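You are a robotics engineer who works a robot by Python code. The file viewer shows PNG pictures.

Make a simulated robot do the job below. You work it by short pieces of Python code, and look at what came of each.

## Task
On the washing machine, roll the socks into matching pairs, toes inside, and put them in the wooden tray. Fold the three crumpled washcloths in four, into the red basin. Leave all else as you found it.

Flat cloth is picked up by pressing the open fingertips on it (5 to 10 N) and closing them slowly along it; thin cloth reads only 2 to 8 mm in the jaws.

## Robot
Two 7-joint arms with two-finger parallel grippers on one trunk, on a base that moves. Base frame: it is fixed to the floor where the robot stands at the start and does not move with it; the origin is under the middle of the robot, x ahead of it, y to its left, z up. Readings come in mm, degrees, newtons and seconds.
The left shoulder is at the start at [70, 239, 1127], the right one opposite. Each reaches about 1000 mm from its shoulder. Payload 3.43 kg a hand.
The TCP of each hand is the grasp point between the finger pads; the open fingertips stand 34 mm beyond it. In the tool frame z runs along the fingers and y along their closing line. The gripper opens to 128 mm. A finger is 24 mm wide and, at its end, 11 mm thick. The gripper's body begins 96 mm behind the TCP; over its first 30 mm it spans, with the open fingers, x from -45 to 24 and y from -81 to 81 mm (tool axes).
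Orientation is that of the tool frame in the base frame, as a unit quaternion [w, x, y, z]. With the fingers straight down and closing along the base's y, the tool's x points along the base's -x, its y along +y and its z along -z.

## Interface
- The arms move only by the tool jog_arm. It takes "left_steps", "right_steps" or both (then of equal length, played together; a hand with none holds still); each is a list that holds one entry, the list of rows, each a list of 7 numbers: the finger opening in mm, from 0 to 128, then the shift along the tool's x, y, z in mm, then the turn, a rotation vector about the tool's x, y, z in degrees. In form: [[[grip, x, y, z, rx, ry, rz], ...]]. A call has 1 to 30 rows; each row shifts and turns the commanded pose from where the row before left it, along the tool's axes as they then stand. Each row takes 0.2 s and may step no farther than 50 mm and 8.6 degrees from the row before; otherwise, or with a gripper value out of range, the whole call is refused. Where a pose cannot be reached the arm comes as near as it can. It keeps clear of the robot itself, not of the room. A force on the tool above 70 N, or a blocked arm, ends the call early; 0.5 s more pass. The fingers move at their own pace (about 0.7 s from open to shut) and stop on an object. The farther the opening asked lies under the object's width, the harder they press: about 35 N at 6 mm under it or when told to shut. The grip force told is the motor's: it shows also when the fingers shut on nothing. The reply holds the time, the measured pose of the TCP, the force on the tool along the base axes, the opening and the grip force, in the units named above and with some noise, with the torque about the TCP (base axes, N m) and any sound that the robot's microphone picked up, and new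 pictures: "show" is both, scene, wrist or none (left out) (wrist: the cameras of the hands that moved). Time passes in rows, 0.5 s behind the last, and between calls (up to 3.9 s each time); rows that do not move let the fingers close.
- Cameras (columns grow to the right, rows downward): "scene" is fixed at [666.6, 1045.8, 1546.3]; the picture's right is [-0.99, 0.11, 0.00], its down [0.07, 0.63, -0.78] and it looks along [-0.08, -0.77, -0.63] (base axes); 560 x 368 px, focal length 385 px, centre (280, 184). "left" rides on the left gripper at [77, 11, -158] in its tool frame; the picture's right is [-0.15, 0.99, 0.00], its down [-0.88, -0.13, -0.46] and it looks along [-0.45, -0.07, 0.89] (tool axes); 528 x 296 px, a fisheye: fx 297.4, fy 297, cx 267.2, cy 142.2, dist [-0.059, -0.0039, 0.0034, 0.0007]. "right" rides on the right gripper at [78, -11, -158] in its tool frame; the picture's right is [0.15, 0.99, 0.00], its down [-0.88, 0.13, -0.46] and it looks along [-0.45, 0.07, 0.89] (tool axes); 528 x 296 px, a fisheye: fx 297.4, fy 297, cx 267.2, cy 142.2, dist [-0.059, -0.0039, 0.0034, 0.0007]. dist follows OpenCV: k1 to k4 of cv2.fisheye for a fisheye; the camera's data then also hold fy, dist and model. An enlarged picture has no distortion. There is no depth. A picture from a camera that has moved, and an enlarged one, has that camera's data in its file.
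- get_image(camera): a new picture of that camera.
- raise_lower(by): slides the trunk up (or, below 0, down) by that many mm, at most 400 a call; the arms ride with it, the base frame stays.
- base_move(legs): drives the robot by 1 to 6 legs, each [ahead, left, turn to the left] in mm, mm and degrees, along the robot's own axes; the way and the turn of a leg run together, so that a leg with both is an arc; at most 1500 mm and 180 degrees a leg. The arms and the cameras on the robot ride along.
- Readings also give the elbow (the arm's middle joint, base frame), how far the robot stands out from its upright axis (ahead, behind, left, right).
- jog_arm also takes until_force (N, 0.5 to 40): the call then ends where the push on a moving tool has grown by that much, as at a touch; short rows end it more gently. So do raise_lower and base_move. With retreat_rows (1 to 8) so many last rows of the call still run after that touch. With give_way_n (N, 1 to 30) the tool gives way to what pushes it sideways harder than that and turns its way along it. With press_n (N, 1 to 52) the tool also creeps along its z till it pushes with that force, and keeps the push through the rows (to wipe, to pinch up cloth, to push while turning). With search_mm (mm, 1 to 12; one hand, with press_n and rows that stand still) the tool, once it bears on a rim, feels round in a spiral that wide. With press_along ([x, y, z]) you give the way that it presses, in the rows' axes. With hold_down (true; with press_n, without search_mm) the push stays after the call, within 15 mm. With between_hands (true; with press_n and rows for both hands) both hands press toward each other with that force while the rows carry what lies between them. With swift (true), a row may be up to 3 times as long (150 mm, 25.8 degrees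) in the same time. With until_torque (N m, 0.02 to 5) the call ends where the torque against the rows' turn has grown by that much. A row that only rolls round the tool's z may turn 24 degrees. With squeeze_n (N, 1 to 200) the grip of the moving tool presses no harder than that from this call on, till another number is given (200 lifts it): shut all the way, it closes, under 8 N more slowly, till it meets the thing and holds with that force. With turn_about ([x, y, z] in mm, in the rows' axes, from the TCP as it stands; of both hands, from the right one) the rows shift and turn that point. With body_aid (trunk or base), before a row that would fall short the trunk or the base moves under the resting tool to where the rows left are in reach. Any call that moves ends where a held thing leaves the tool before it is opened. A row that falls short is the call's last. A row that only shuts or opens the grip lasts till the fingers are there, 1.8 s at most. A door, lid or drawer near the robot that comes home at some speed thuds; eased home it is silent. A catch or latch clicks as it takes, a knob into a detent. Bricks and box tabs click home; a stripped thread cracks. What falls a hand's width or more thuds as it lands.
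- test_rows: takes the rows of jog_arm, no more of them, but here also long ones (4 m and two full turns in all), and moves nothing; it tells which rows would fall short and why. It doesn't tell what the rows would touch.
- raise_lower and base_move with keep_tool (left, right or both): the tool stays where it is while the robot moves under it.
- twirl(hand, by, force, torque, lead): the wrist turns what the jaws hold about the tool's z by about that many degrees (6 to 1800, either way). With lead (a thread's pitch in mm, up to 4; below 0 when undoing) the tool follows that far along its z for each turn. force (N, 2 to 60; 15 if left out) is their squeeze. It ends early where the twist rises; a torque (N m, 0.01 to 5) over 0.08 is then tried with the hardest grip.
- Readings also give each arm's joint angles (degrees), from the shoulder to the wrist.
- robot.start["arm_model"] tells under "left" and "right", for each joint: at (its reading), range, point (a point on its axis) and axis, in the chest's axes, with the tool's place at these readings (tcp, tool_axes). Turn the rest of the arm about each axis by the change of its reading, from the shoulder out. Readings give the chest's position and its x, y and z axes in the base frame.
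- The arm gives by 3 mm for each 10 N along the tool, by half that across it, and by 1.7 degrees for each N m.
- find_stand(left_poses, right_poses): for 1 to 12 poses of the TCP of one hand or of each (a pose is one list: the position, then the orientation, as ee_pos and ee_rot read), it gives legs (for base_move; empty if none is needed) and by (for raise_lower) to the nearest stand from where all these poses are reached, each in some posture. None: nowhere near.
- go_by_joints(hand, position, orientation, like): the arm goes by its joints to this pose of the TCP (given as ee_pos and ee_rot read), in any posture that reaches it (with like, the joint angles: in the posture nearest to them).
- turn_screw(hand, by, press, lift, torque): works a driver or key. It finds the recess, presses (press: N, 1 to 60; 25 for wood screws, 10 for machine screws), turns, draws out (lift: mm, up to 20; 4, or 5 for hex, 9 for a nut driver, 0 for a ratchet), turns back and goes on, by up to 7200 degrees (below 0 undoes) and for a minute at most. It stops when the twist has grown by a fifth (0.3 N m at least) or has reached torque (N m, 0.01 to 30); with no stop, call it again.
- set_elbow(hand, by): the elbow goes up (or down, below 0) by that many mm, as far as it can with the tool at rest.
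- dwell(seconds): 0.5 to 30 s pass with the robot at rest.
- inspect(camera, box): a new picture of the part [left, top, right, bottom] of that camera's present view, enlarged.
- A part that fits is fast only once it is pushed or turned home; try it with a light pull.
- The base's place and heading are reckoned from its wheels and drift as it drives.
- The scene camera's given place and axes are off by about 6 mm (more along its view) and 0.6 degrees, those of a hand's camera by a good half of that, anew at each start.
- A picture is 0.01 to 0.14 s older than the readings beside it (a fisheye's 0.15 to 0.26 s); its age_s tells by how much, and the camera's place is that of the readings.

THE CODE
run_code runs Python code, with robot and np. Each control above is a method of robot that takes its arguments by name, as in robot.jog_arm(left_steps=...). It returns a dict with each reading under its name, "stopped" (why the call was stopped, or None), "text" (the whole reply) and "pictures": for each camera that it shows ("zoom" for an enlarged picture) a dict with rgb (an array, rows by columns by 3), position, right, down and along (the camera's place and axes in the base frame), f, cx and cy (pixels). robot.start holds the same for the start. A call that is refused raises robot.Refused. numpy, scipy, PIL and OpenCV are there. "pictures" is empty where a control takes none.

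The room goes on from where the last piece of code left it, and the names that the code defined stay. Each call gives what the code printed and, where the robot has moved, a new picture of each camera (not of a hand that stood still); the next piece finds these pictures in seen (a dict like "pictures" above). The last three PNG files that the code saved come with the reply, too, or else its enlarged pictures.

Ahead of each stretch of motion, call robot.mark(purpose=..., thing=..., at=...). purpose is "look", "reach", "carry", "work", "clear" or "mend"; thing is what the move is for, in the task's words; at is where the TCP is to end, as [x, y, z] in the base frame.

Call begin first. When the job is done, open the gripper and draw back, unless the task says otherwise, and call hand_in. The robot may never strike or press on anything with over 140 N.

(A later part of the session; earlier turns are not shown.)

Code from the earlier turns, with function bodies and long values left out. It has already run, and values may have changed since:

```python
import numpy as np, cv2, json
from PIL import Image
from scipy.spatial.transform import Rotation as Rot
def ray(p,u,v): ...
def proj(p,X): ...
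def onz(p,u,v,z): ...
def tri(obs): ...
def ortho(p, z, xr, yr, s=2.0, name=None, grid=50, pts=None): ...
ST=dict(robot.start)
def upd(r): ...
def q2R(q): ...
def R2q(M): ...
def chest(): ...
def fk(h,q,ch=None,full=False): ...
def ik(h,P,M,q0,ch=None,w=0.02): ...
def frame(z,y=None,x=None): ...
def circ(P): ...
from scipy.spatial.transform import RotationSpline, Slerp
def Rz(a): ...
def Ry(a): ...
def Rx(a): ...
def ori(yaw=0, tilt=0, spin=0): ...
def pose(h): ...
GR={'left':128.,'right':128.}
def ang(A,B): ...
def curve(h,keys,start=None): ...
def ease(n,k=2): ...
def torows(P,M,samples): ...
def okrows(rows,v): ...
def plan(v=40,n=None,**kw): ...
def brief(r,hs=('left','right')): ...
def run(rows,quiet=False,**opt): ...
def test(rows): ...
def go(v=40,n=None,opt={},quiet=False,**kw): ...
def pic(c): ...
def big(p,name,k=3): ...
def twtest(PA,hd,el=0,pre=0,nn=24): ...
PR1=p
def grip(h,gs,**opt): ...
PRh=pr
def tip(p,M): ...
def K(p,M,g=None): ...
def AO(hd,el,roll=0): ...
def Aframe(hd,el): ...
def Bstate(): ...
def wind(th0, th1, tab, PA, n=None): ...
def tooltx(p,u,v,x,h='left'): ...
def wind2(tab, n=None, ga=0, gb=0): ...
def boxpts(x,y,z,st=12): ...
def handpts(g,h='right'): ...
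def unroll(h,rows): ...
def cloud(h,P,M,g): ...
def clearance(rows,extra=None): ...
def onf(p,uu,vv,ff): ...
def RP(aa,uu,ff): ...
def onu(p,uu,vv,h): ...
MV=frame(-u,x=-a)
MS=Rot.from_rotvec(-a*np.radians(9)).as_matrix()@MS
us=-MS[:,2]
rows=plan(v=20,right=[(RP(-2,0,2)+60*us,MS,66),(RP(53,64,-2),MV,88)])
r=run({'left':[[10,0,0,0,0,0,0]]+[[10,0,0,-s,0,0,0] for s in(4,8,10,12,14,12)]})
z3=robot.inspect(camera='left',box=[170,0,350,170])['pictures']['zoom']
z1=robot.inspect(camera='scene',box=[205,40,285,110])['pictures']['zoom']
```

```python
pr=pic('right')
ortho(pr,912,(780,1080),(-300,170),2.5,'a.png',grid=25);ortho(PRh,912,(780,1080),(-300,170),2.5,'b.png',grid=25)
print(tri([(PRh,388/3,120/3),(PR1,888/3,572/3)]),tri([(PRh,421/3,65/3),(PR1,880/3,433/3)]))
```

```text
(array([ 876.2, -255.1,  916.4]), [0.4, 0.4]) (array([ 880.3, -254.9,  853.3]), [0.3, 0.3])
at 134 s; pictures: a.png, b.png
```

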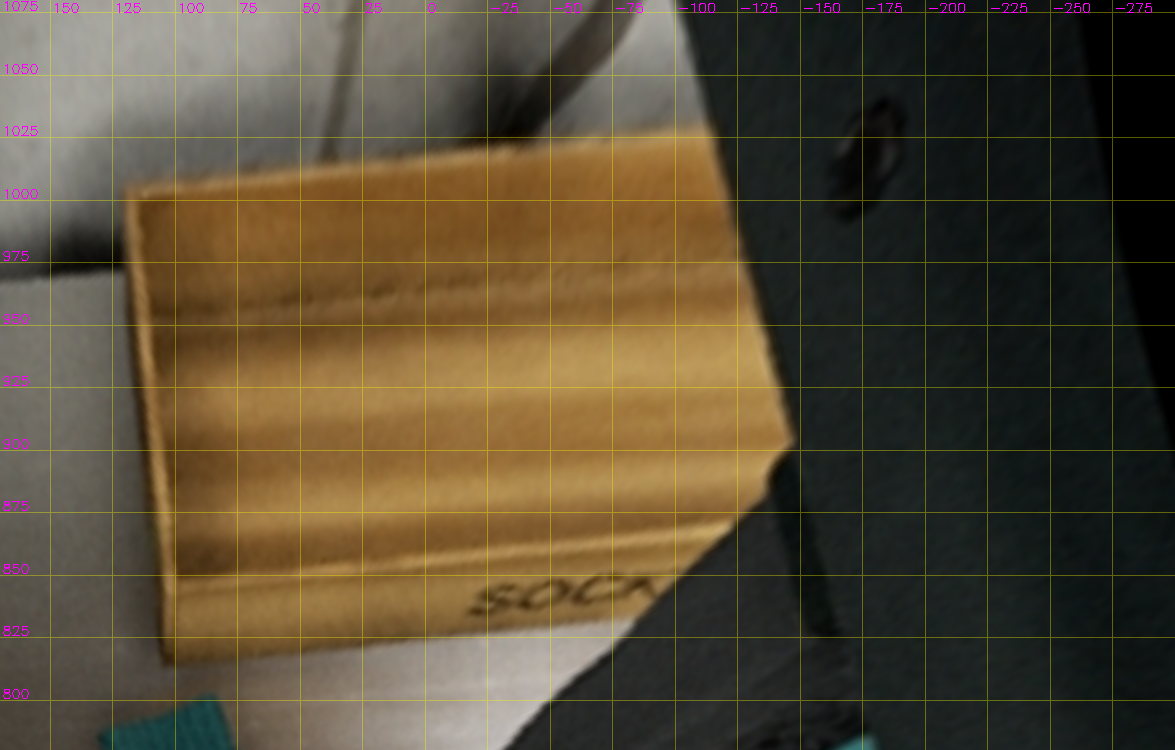

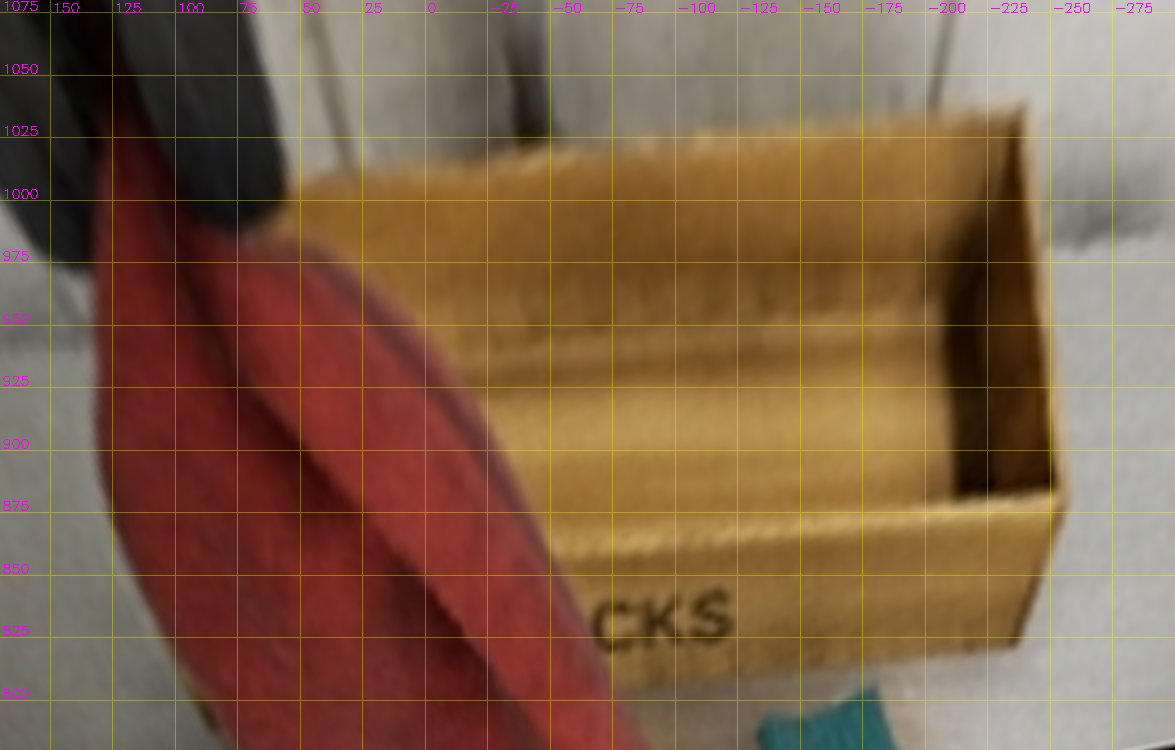

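```python
E=np.array([np.cos(np.radians(5.4)),np.sin(np.radians(5.4)),0]);LL=np.array([-E[1],E[0],0]);Z=np.array([0,0,1.])
T0=np.array([848.,100,0])  # inner front-left corner of tray
def TP(xi,l,z): return T0+xi*E-l*LL+z*Z
def traypts():
    L=[]
    for xi in(-5,0,152,157):
        L+=[TP(xi,l,z) for l in np.arange(-5,357,6) for z in(870,890,914)]
    for l in(-5,0,352,357):
        L+=[TP(xi,l,z) for xi in np.arange(0,152,6) for z in(870,890,914)]
    return np.array(L)
TRAY=traypts()
def MT(lean): return frame(np.sin(np.radians(lean))*E-np.cos(np.radians(lean))*Z,x=LL)
print(ST['left_elbow'])
GR['left']=30
rows=plan(v=32,right=[([730,-70,1090],MT(18)),(TP(-20,262,1030),MT(38)),(TP(55,268,985),MT(45)),(TP(80,270,940),MT(45))])
n=len(rows['right'])
# left: draw back and unwind
Pa,Ma=pose('left');sa=[]
for w in ease(n): sa.append((Pa+w*(np.array([535,185,1165.])-Pa),AO(-74.8+3*w,-5.2-12*w,369-w*7.2*(n-2)),10+50*w))
rows['left']=torows(Pa,Ma,sa);THL=369-7.2*(n-2)
print(n,okrows(rows['left'],40),clearance(rows,TRAY));t=test(rows)
```

```text
[303.0, 599.0, 1096.0]
15 True [(78, 246, 1054), (102, 237, 1059), (103, 222, 1064), (110, 205, 1065), (121, 188, 1057), (143, 169, 1047), (174, 149, 1036), (203, 126, 1024), (229, 102, 1010), (250, 82, 996), (269, 71, 981), (295, 75, 964), (311, 65, 940), (322, 49, 919), (328, 41, 907)]
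every row is in reach
at 134 s; pictures: scene
```

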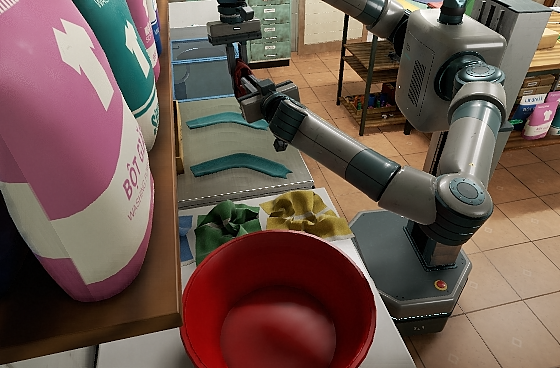

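```python
robot.mark(purpose='carry',thing='red roll to the wooden tray',at=list(TP(68,270,908)))
r=run(rows);print(ST['left_elbow'])
big(pic('right'),'a.png',2)
```

```text
t=137.3 stopped=None
 right: pos [952.7, -161.9, 940.3] F [-0.1, 1.5, 1.9] grip 14.5/7.4 q [100.0, 15.5, -119.5, 53.0, -96.8, 37.4, -45.2]
 left: pos [535.3, 184.9, 1164.8] F [0.9, -7.9, -0.9] grip 58.7/0.1 q [77.7, 68.7, -55.2, 122.2, -55.7, 42.9, 70.5]
  >> left joints allow a turn about the tool's z of: [260.0, -110.0] | right joints allow a turn about the tool's z of: [220.0, -120.0]
[250.0, 629.0, 1107.0]
at 137 s; pictures: scene, right, left, a.png
```

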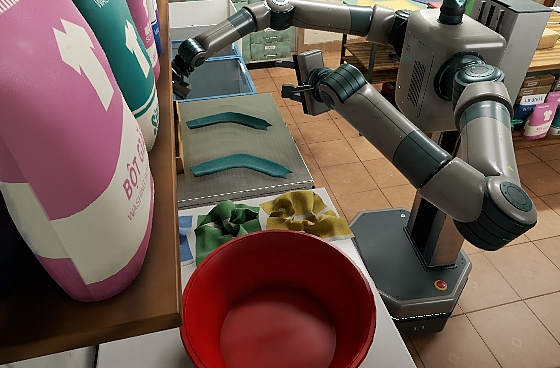

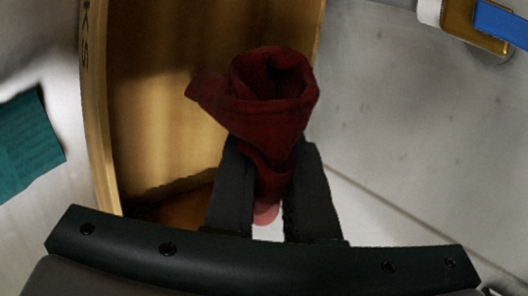

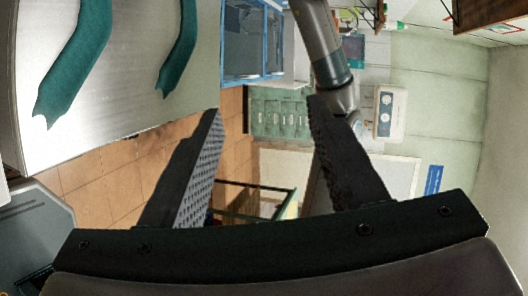

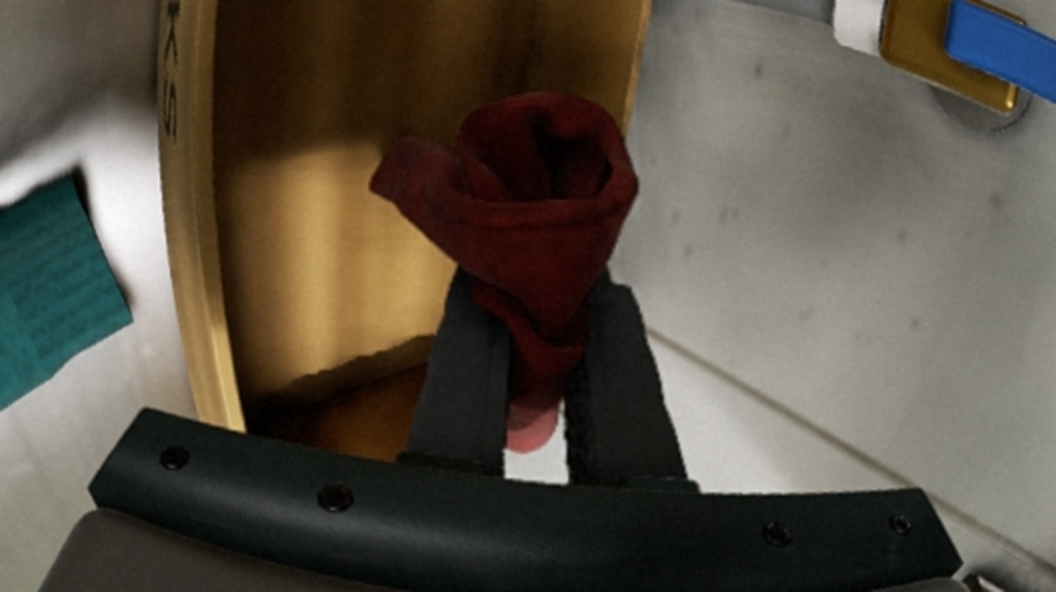

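```python
r=go(v=8,right=[(TP(76,270,922),MT(45)),(TP(66,270,905),MT(45))],opt=dict(until_force=3.5))
big(pic('right'),'a.png',2)
robot.mark(purpose='clear',thing='red roll in the tray',at=list(TP(66,270,910)))
Pb,Mb=pose('right');GR['right']=20
r=go(v=2,n=4,right=[(Pb+[1,0,5],MT(45),52)])
big(pic('right'),'b.png',2)
```

```text
t=142.5 stopped=None
 right: pos [939.5, -161.8, 904.5] F [-0.2, 1.1, 1.6] grip 14.5/7.9 q [98.6, 16.8, -121.5, 57.5, -102.5, 35.0, -37.7]
  >> right joints allow a turn about the tool's z of: [220.0, -130.0]
t=143.3 stopped=None
 right: pos [940.4, -161.5, 908.6] F [-0.7, 0.5, 0.6] grip 51.5/0.0 q [99.0, 16.6, -121.6, 57.5, -103.0, 35.3, -36.9]
  >> right joints allow a turn about the tool's z of: [220.0, -130.0]
at 143 s; pictures: scene, right, a.png, b.png
```

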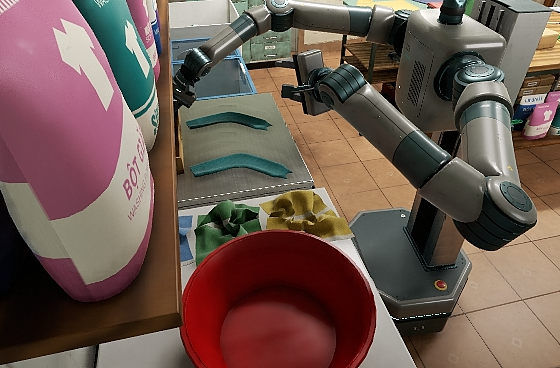

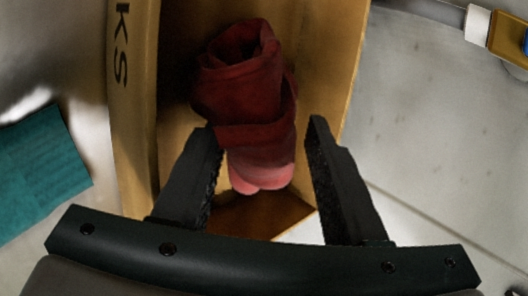

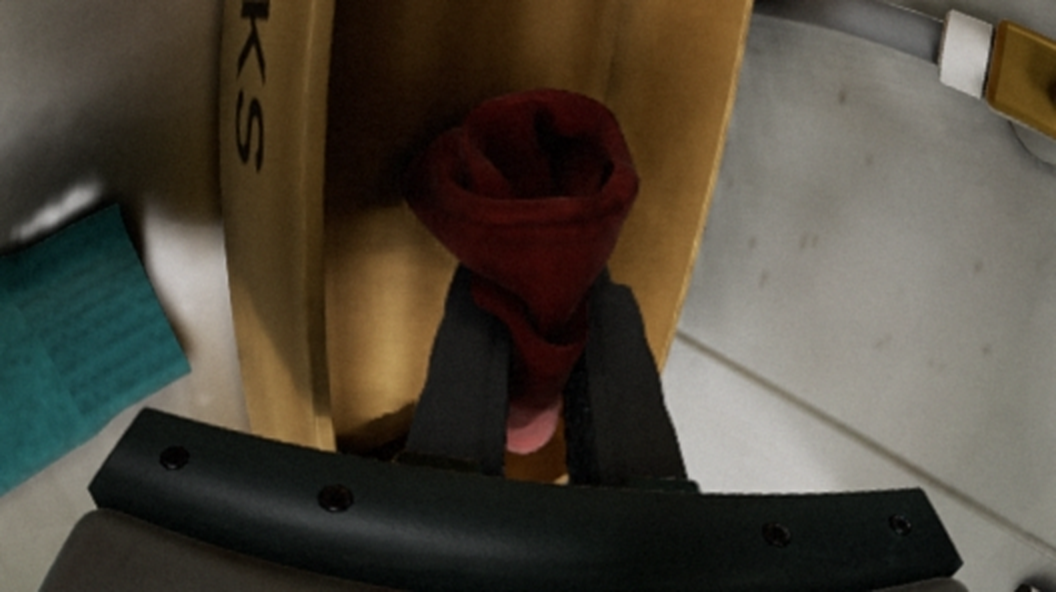

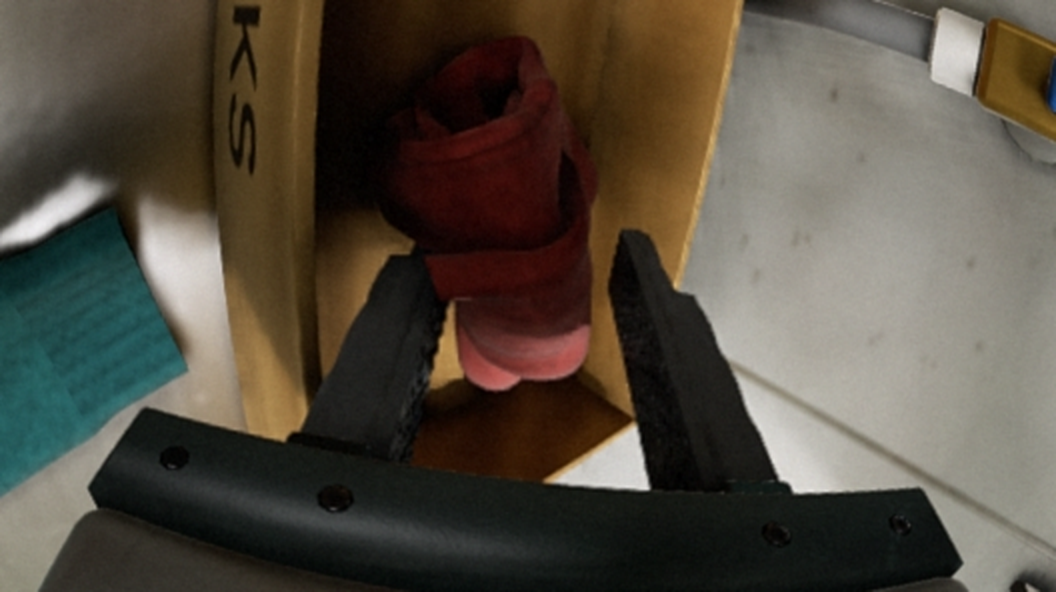

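```python
Pb,Mb=pose('right')
robot.mark(purpose='clear',thing='red roll in the tray',at=list(Pb-120*Mb[:,2]))
rows=plan(v=14,right=[(Pb-60*Mb[:,2]+2*LL*-1,Mb,54),(Pb-115*Mb[:,2]+[0,0,6],Mb,60)]);print(clearance(rows,TRAY))
r=run(rows)
big(pic('right'),'a.png',2)
z2=robot.inspect(camera='right',box=[150,40,330,220])['pictures']['zoom'];Image.fromarray(z2['rgb']).save('b.png')
```

```text
[(329, 3, 861), (324, 4, 869), (318, 2, 881), (312, 6, 893), (306, 5, 905), (301, 5, 917), (292, 16, 929), (285, 26, 938), (282, 32, 942)]
t=145.7 stopped=None
 right: pos [858.9, -168.8, 996.4] F [-0.5, 1.0, 1.0] grip 58.4/0.1 q [112.3, 25.7, -123.2, 82.7, -110.1, 43.2, -22.4]
  >> right joints allow a turn about the tool's z of: [210.0, -150.0]
at 146 s; pictures: scene, right, a.png, b.png
```

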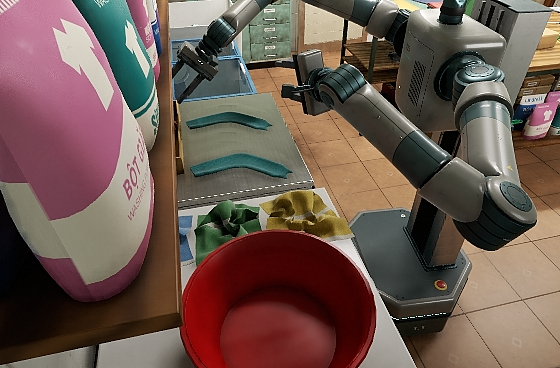

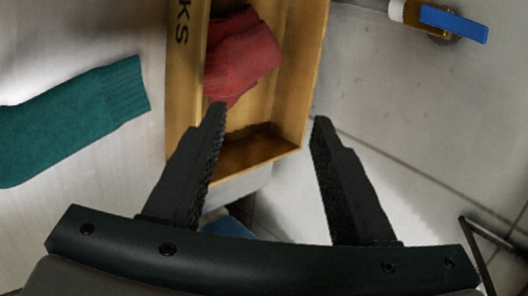

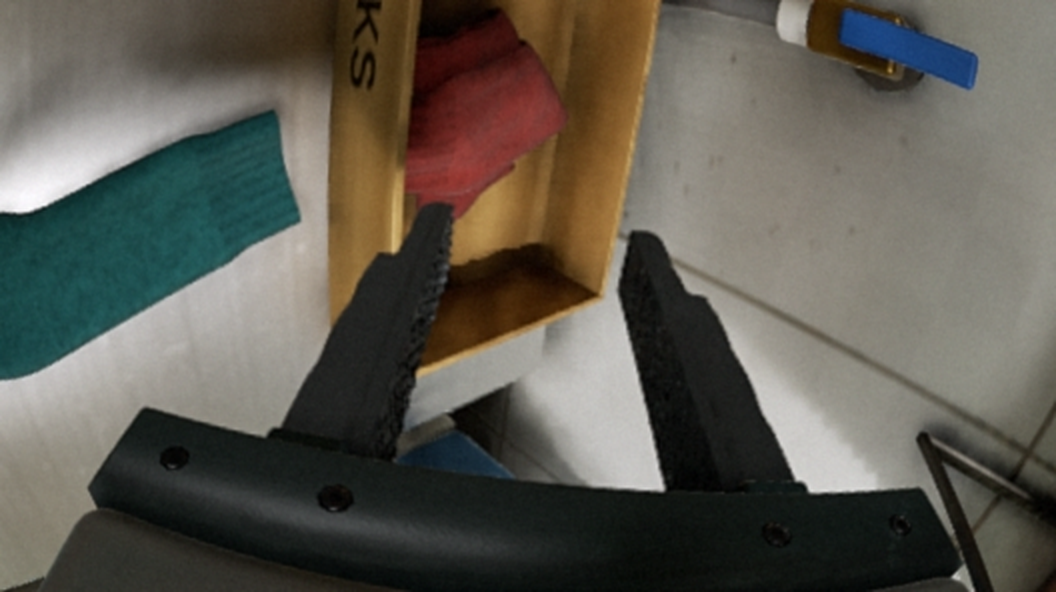

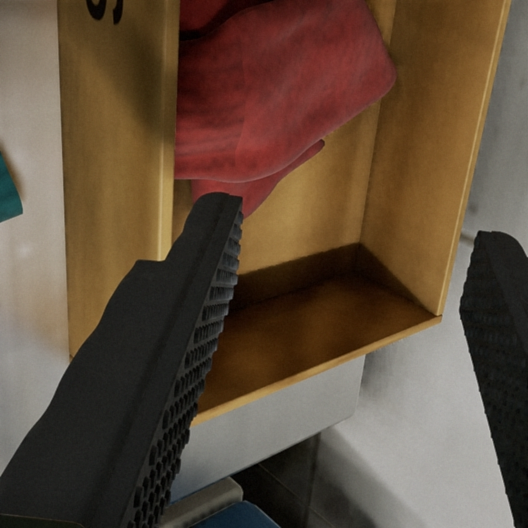

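```python
robot.mark(purpose='reach',thing='teal sock (cuff)',at=[772,103,945])
GR['right']=60
mid=Slerp([0,1],Rot.from_matrix([MT(45),ori(15,24)]))
rows=plan(v=40,right=[([800,-60,1010],mid(0.45).as_matrix(),76),([772,103,945],ori(15,24),88)])
n=len(rows['right']);rows['left']=[[60,0,0,0,0,0,float(x)] for x in np.diff(np.r_[0,ease(n)])*(THL-180)]
print(n,clearance(rows,TRAY));t=test(rows)
if 'every row' in t['text']:
    r=run(rows);THL=180;print(ST['left_elbow'])
    p=pic('right');big(p,'a.png',2);ortho(p,860,(650,1000),(-50,300),2.5,'b.png',grid=25)
    ortho(pic('left'),857,(480,900),(-300,200),2,'c.png',grid=25)
```

```text
14 [(276, 36, 944), (265, 44, 947), (247, 55, 950), (229, 63, 952), (213, 69, 953), (199, 73, 954), (187, 75, 954), (174, 74, 953), (157, 71, 948), (130, 65, 941), (107, 57, 932), (83, 47, 921), (66, 40, 913), (58, 37, 909)]
every row is in reach
t=150.2 stopped=None
 right: pos [771.4, 102.4, 945.7] F [-0.4, 0.1, 0.5] grip 86.5/0.0 q [107.6, -2.5, -116.7, 64.6, -80.6, 58.1, -128.0]
 left: pos [535.7, 185.1, 1164.8] F [0.3, -7.9, -1.2] grip 58.7/0.0 q [66.0, 64.0, -38.9, 122.1, -62.4, 50.0, -19.0]
  >> left joints allow a turn about the tool's z of: [160.0, -250.0] | right joints allow a turn about the tool's z of: [310.0, -40.0]
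[268.0, 616.0, 1065.0]
at 150 s; pictures: scene, right, left, a.png, b.png, c.png
```

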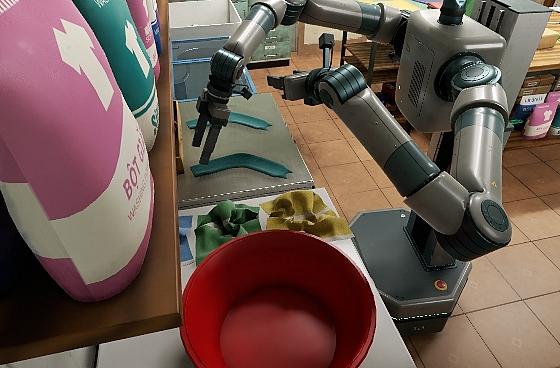

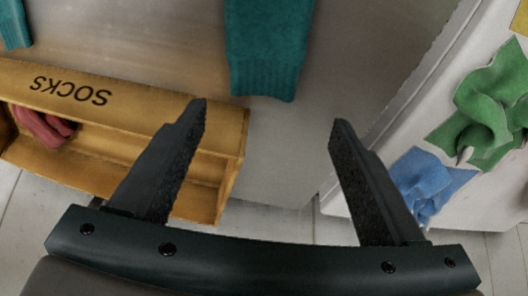

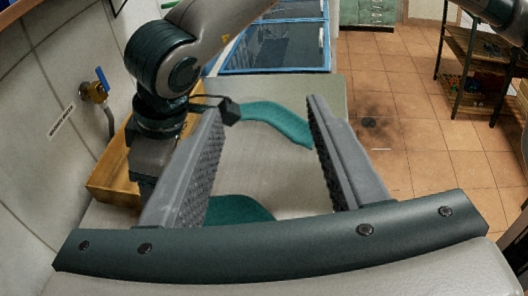

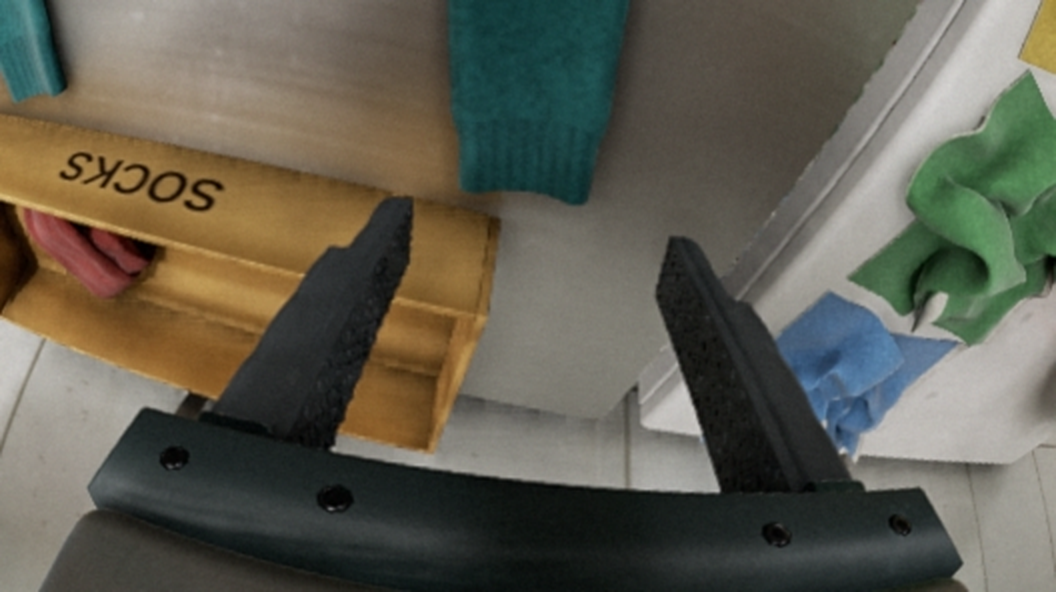

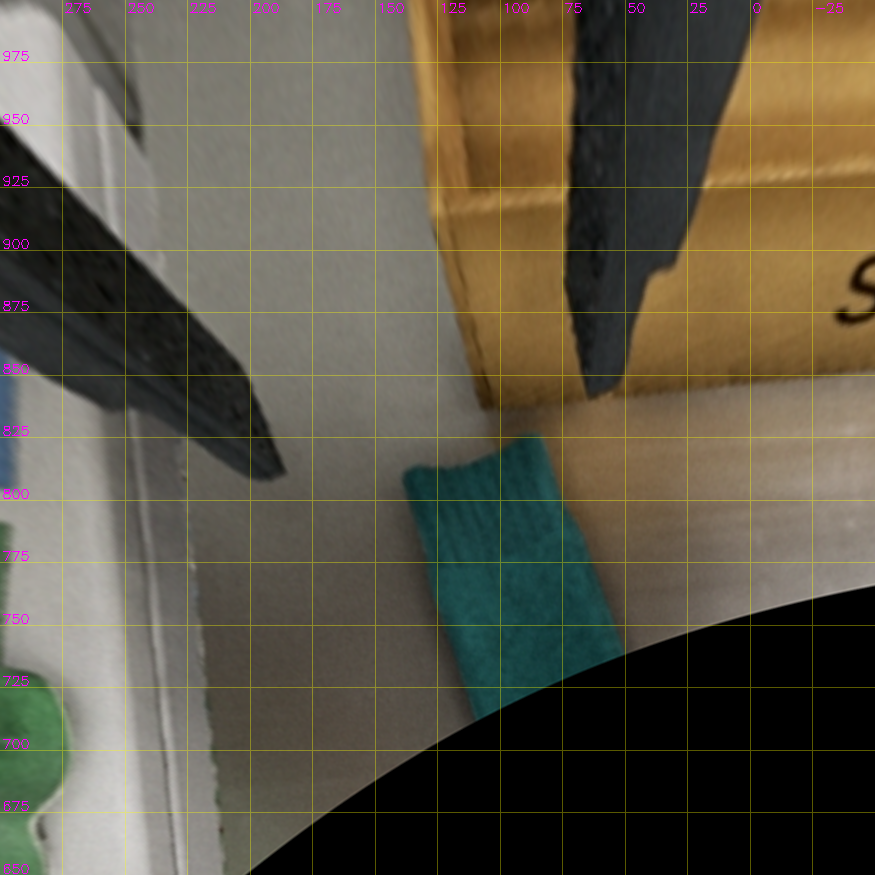

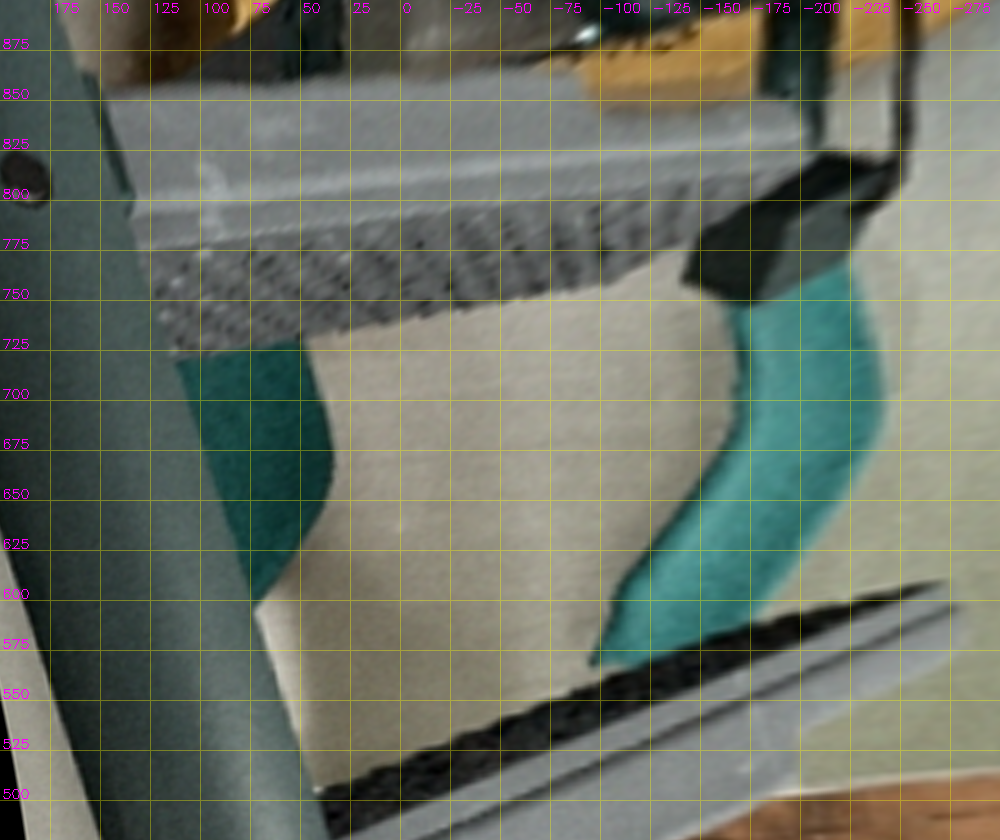

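```python
M=ori(16,22);G=tip([793,103,855.3],M);print(G)
robot.mark(purpose='reach',thing='teal sock (cuff)',at=list(G))
r=go(v=20,right=[(G+[0,0,7],M,84)],quiet=True)
r=go(v=4,right=[(G,M,84)],opt=dict(until_force=4),quiet=True)
r=run({'right':[[55,0,0,0.2,0,0,0],[28,0,0,0.1,0,0,0],[0,0,0,0,0,0,0]]},squeeze_n=22)
if 3<ST['right_grip_width']<12:
    rows=plan(v=34,right=[([745,88,945],ori(16,24)),K([690,0,1050],ori(14,28)),K([620,-105,1125],ori(11,30)),K([586,-164,1112],ori(10,30))])
    print(clearance(rows));t=test(rows)
    if 'every row' in t['text'] and min(c[0] for c in clearance(rows))>25:
        robot.mark(purpose='carry',thing='teal sock onto its mate',at=[570,-167,1141])
        r=run(rows)
        z1=robot.inspect(camera='scene',box=[180,30,320,170])['pictures']['zoom'];Image.fromarray(z1['rgb']).save('b.png');big(pic('left'),'a.png',2)
```

```text
[780.75677104  99.48931059 886.82425106]
t=156.0 stopped=None
 right: pos [780.8, 99.5, 886.4] F [-0.3, 0.0, 1.2] grip 5.3/22.0 q [101.7, -3.7, -117.6, 60.2, -82.0, 56.6, -131.4]
  >> right joints allow a turn about the tool's z of: [310.0, -40.0]
[(67, None, 861), (64, None, 883), (68, None, 915), (62, None, 947), (70, None, 978), (78, None, 1007), (95, None, 1034), (114, None, 1059), (132, None, 1085), (157, None, 1107), (184, None, 1119), (212, None, 1117), (231, None, 1111), (241, None, 1106)]
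every row is in reach
t=159.4 stopped=None
 right: pos [567.2, -167.1, 1139.4] F [-0.2, 1.0, 0.6] grip 5.3/22.4 q [141.1, 39.9, -117.4, 121.7, -81.8, 65.3, -112.3]
  >> right joints allow a turn about the tool's z of: [290.0, -60.0]
at 160 s; pictures: scene, right, b.png, a.png
```

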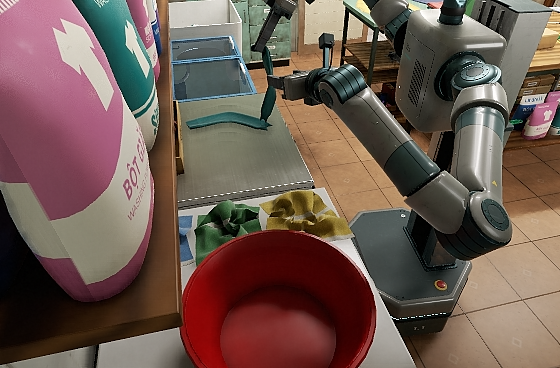

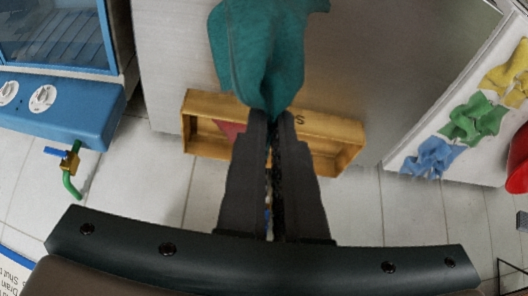

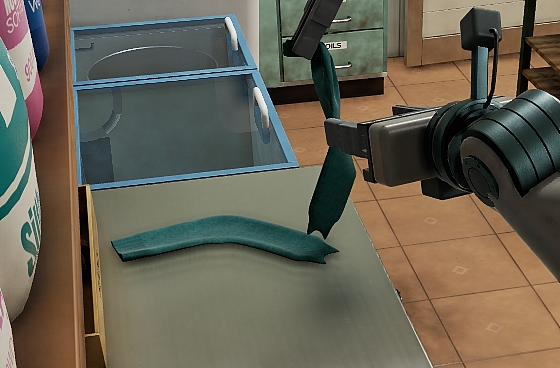

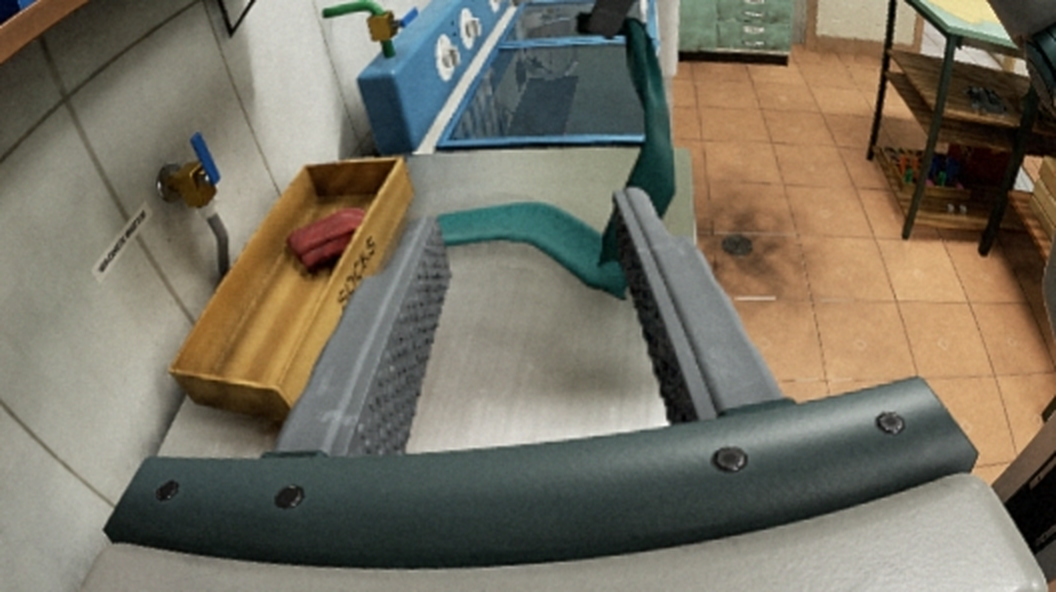

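```python
z1=robot.inspect(camera='scene',box=[230,35,320,135])['pictures']['zoom']
z2=robot.inspect(camera='left',box=[250,0,400,170])['pictures']['zoom']
z3=robot.inspect(camera='right',box=[170,0,370,150])['pictures']['zoom']
```

```text
at 163 s; pictures: 277_zoom.png, 278_zoom.png, 279_zoom.png
```

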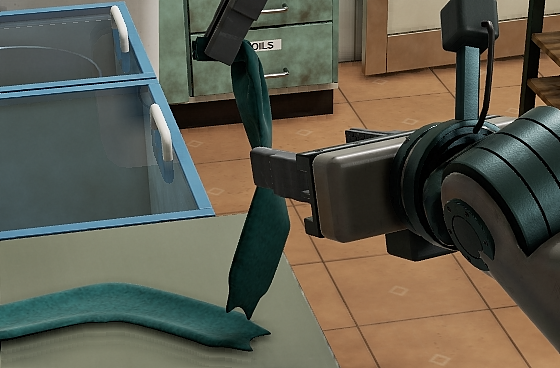

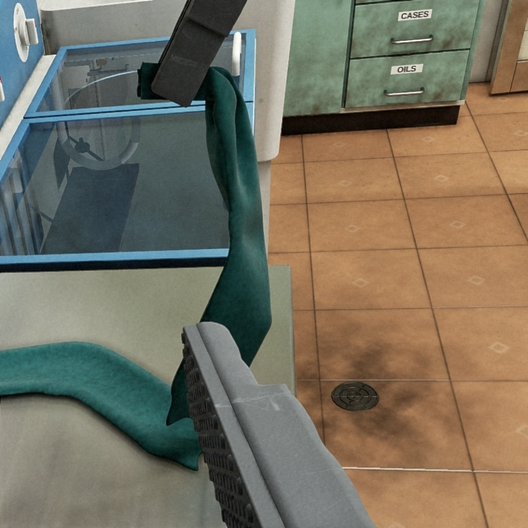

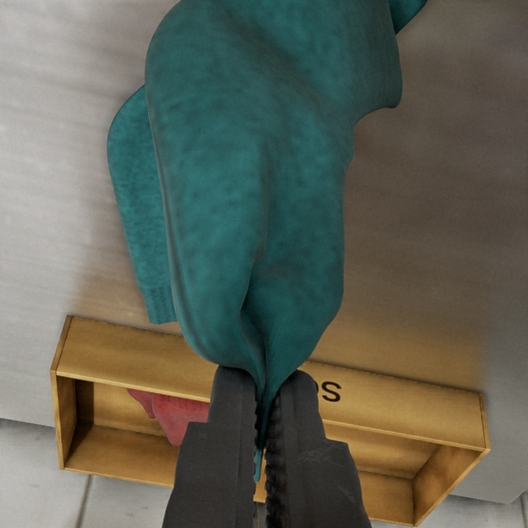

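```python
kn=onz(z2,197,470,854);print('mate tip by left',kn, 'by scene',onz(z1,253,351,854))
b1=np.array([253,351])-proj(z1,kn);print(b1)
print('toe tip',tri([(z1,226-b1[0],314-b1[1]),(z2,167,425)]))
print('heel',tri([(z1,291-b1[0],222-b1[1]),(z2,271,322)]))
for zz in (870,885,900): print(zz,onz(z1,226-b1[0],314-b1[1],zz).round(),onz(z1,249-b1[0],321-b1[1],zz).round(),onz(z2,167,425,zz).round())
```

```text
mate tip by left [566.75854815 -97.70037922 854.        ] by scene [584.81251865 -95.76826705 854.        ]
[-19.03197017   2.17246022]
toe tip (array([ 590.2, -108.9,  888.2]), [0.3, 0.3])
heel (array([ 522.5, -160.3,  950.6]), [2.2, 2.2])
870 [ 588. -141.  870.] [ 568. -126.  870.] [ 595. -127.  870.]
885 [ 590. -115.  885.] [ 570. -100.  885.] [ 591. -112.  885.]
900 [592. -89. 900.] [572. -74. 900.] [587. -96. 900.]
at 163 s; pictures: none, as the robot has not moved
```

```python
robot.mark(purpose='carry',thing='teal sock onto its mate',at=[690,-175,997])
rows=plan(v=22,right=[K([566,-150,1098],ori(34,30)),K([574,-152,1076],ori(34,30)),K([640,-163,1020],ori(26,28)),K([700,-172,966],ori(18,25))]);t=test(rows)
if 'every row' in t['text']:
    r=run(rows)
    z1=robot.inspect(camera='scene',box=[175,70,305,160])['pictures']['zoom'];Image.fromarray(z1['rgb']).save('b.png')
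    z2=robot.inspect(camera='left',box=[190,40,370,190])['pictures']['zoom'];Image.fromarray(z2['rgb']).save('a.png')
```

```text
every row is in reach
t=166.5 stopped=None
 right: pos [685.4, -177.4, 996.5] F [-0.2, 0.6, 0.6] grip 5.3/21.2 q [120.9, 36.2, -121.2, 104.5, -87.8, 55.7, -131.0]
  >> right joints allow a turn about the tool's z of: [310.0, -40.0]
at 167 s; pictures: scene, right, b.png, a.png
```

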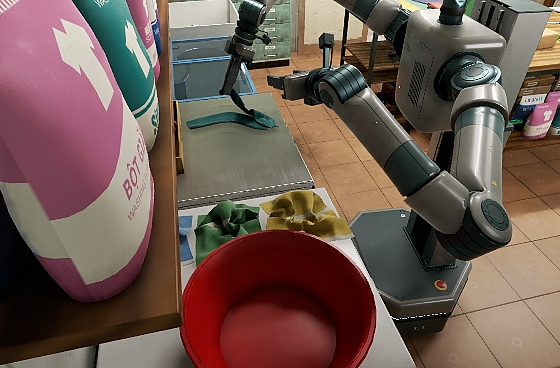

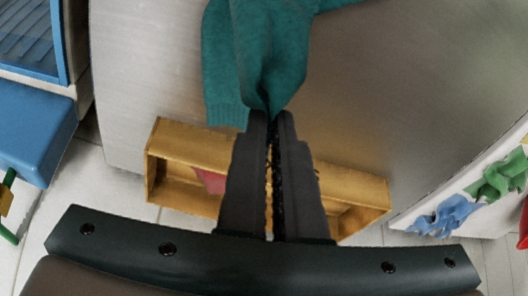

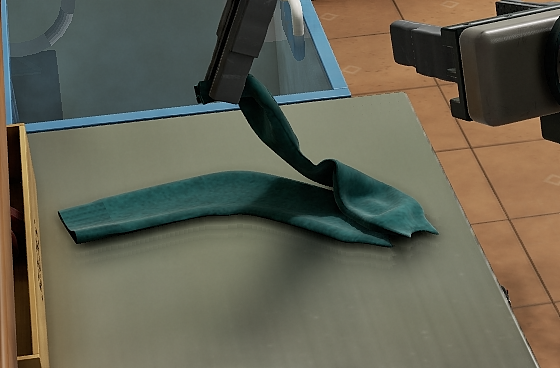

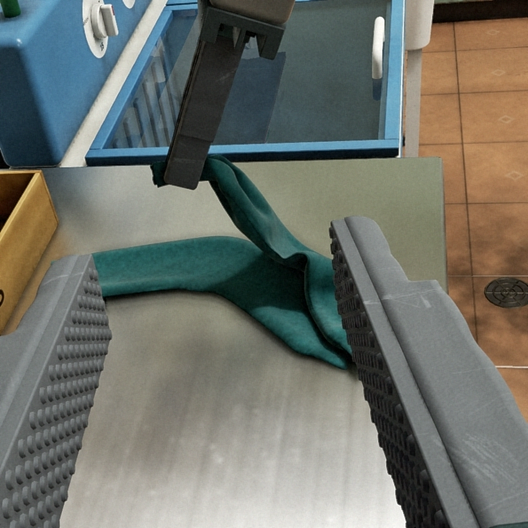

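```python
robot.mark(purpose='carry',thing='teal sock onto its mate',at=[786,-182,898])
r=go(v=22,right=[K([764,-180,910],ori(17,22)),K([798,-179,867],ori(17,20))])
z1=robot.inspect(camera='scene',box=[175,70,305,160])['pictures']['zoom'];Image.fromarray(z1['rgb']).save('b.png')
z2=robot.inspect(camera='left',box=[190,40,370,190])['pictures']['zoom'];Image.fromarray(z2['rgb']).save('a.png');p=pic('right');ortho(p,858,(720,920),(-280,-80),4,'c.png',grid=25)
```

```text
t=168.7 stopped=None
 right: pos [787.1, -182.4, 899.2] F [-0.5, 0.1, 0.0] grip 5.3/22.0 q [106.8, 27.0, -121.4, 78.8, -81.1, 52.9, -147.3]
  >> right joints allow a turn about the tool's z of: [330.0, -20.0]
at 169 s; pictures: scene, right, b.png, a.png, c.png
```

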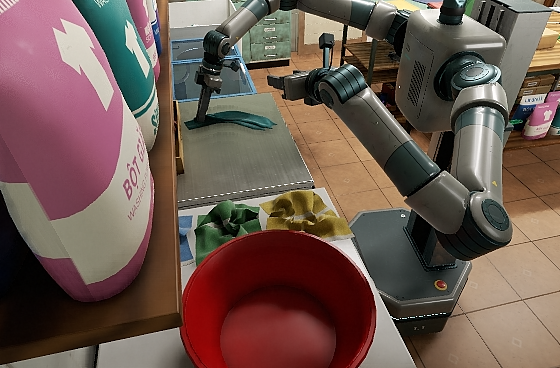

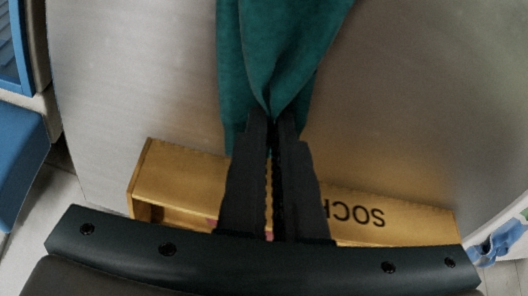

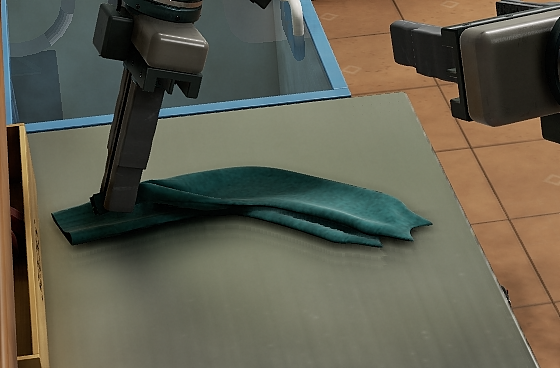

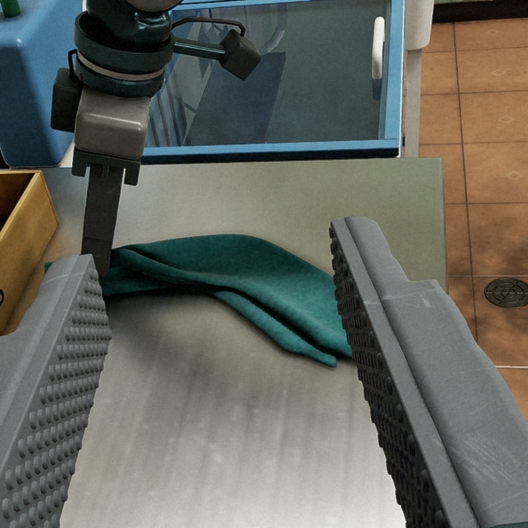

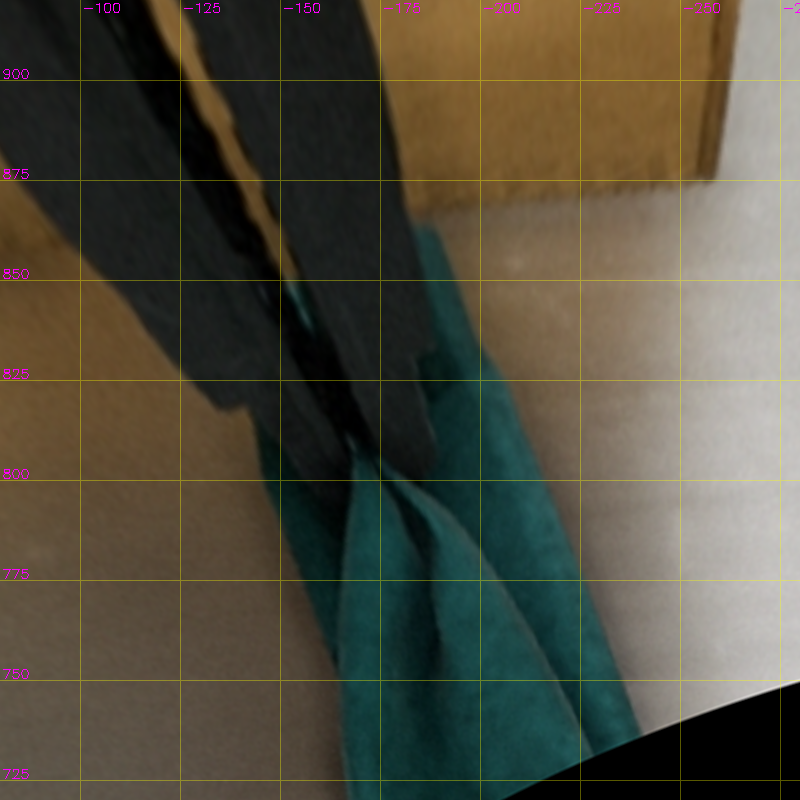

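```python
M=ori(17,20);G=tip([806,-174,855],M)
robot.mark(purpose='reach',thing='both teal cuffs',at=list(G))
r=run({'right':[[88,0,0,0,0,0,0]]},quiet=True)
rows=plan(v=5,right=[(G,M,88)]);rows['left']=[[60,0,0,0,0,0,x] for x in [12,24,24,24,12][:len(rows['right'])]+[0]*max(0,len(rows['right'])-5)]
THL-=sum(x[6] for x in rows['left'])
r=run(rows);big(pic('right'),'a.png',2)
r=run({'right':[[55,0,0,0.3,0,0,0],[28,0,0,0.1,0,0,0],[0,0,0,0,0,0,0]]},squeeze_n=25)
big(pic('right'),'b.png',2);print(THL)
if 5<ST['right_grip_width']<14:
    rows=plan(v=32,right=[([765,-178,945],ori(17,22)),([685,-150,1130],ori(18,32)),K([660,-120,1305],ori(20,40))],left=[([580,48,1165],AO(-72,-29),70)])
    print(len(rows['left']),clearance(rows));t=test(rows)
    if 'every row' in t['text']:
        robot.mark(purpose='carry',thing='teal socks, lifted to be rolled',at=[640,-127,1331])
        r=run(rows);print(ST['left_elbow'])
        zA1=robot.inspect(camera='left',box=[170,10,350,230])['pictures']['zoom'];Image.fromarray(zA1['rgb']).save('c.png')
```

```text
t=171.3 stopped=None
 right: pos [795.1, -177.4, 886.9] F [-0.7, 0.5, 0.8] grip 88.1/0.0 q [105.1, 25.7, -121.1, 76.3, -81.0, 52.7, -148.3]
 left: pos [535.5, 184.7, 1165.2] F [0.7, -8.2, -0.9] grip 58.7/0.0 q [58.0, 57.9, -25.7, 122.0, -68.0, 58.4, -98.4]
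  >> left joints allow a turn about the tool's z of: [80.0, -290.0] | right joints allow a turn about the tool's z of: [330.0, -20.0]
t=178.7 stopped=None
 right: pos [795.1, -177.4, 886.9] F [-0.3, 0.5, 2.1] grip 6.3/30.1 q [105.1, 25.6, -120.9, 76.0, -80.9, 53.1, -148.6]
  >> right joints allow a turn about the tool's z of: [330.0, -20.0]
96
16 [(325, None, 861), (313, None, 881), (289, None, 911), (266, None, 942), (243, None, 973), (216, None, 1003), (192, None, 1034), (173, None, 1066), (156, None, 1098), (148, None, 1118), (151, None, 1121), (164, None, 1125), (184, None, 1129), (188, None, 1133), (193, None, 1136), (196, None, 1138)]
left hand would fall short: row 15, 16 (row 15: joint 7 at its end (1 is at the shoulder); short by 5.0 mm and 3.0 degrees; another posture of the arm reaches the last pose; with body_aid the robot looks for a place from which the rows are in reach)
at 179 s; pictures: scene, right, left, a.png, b.png
```

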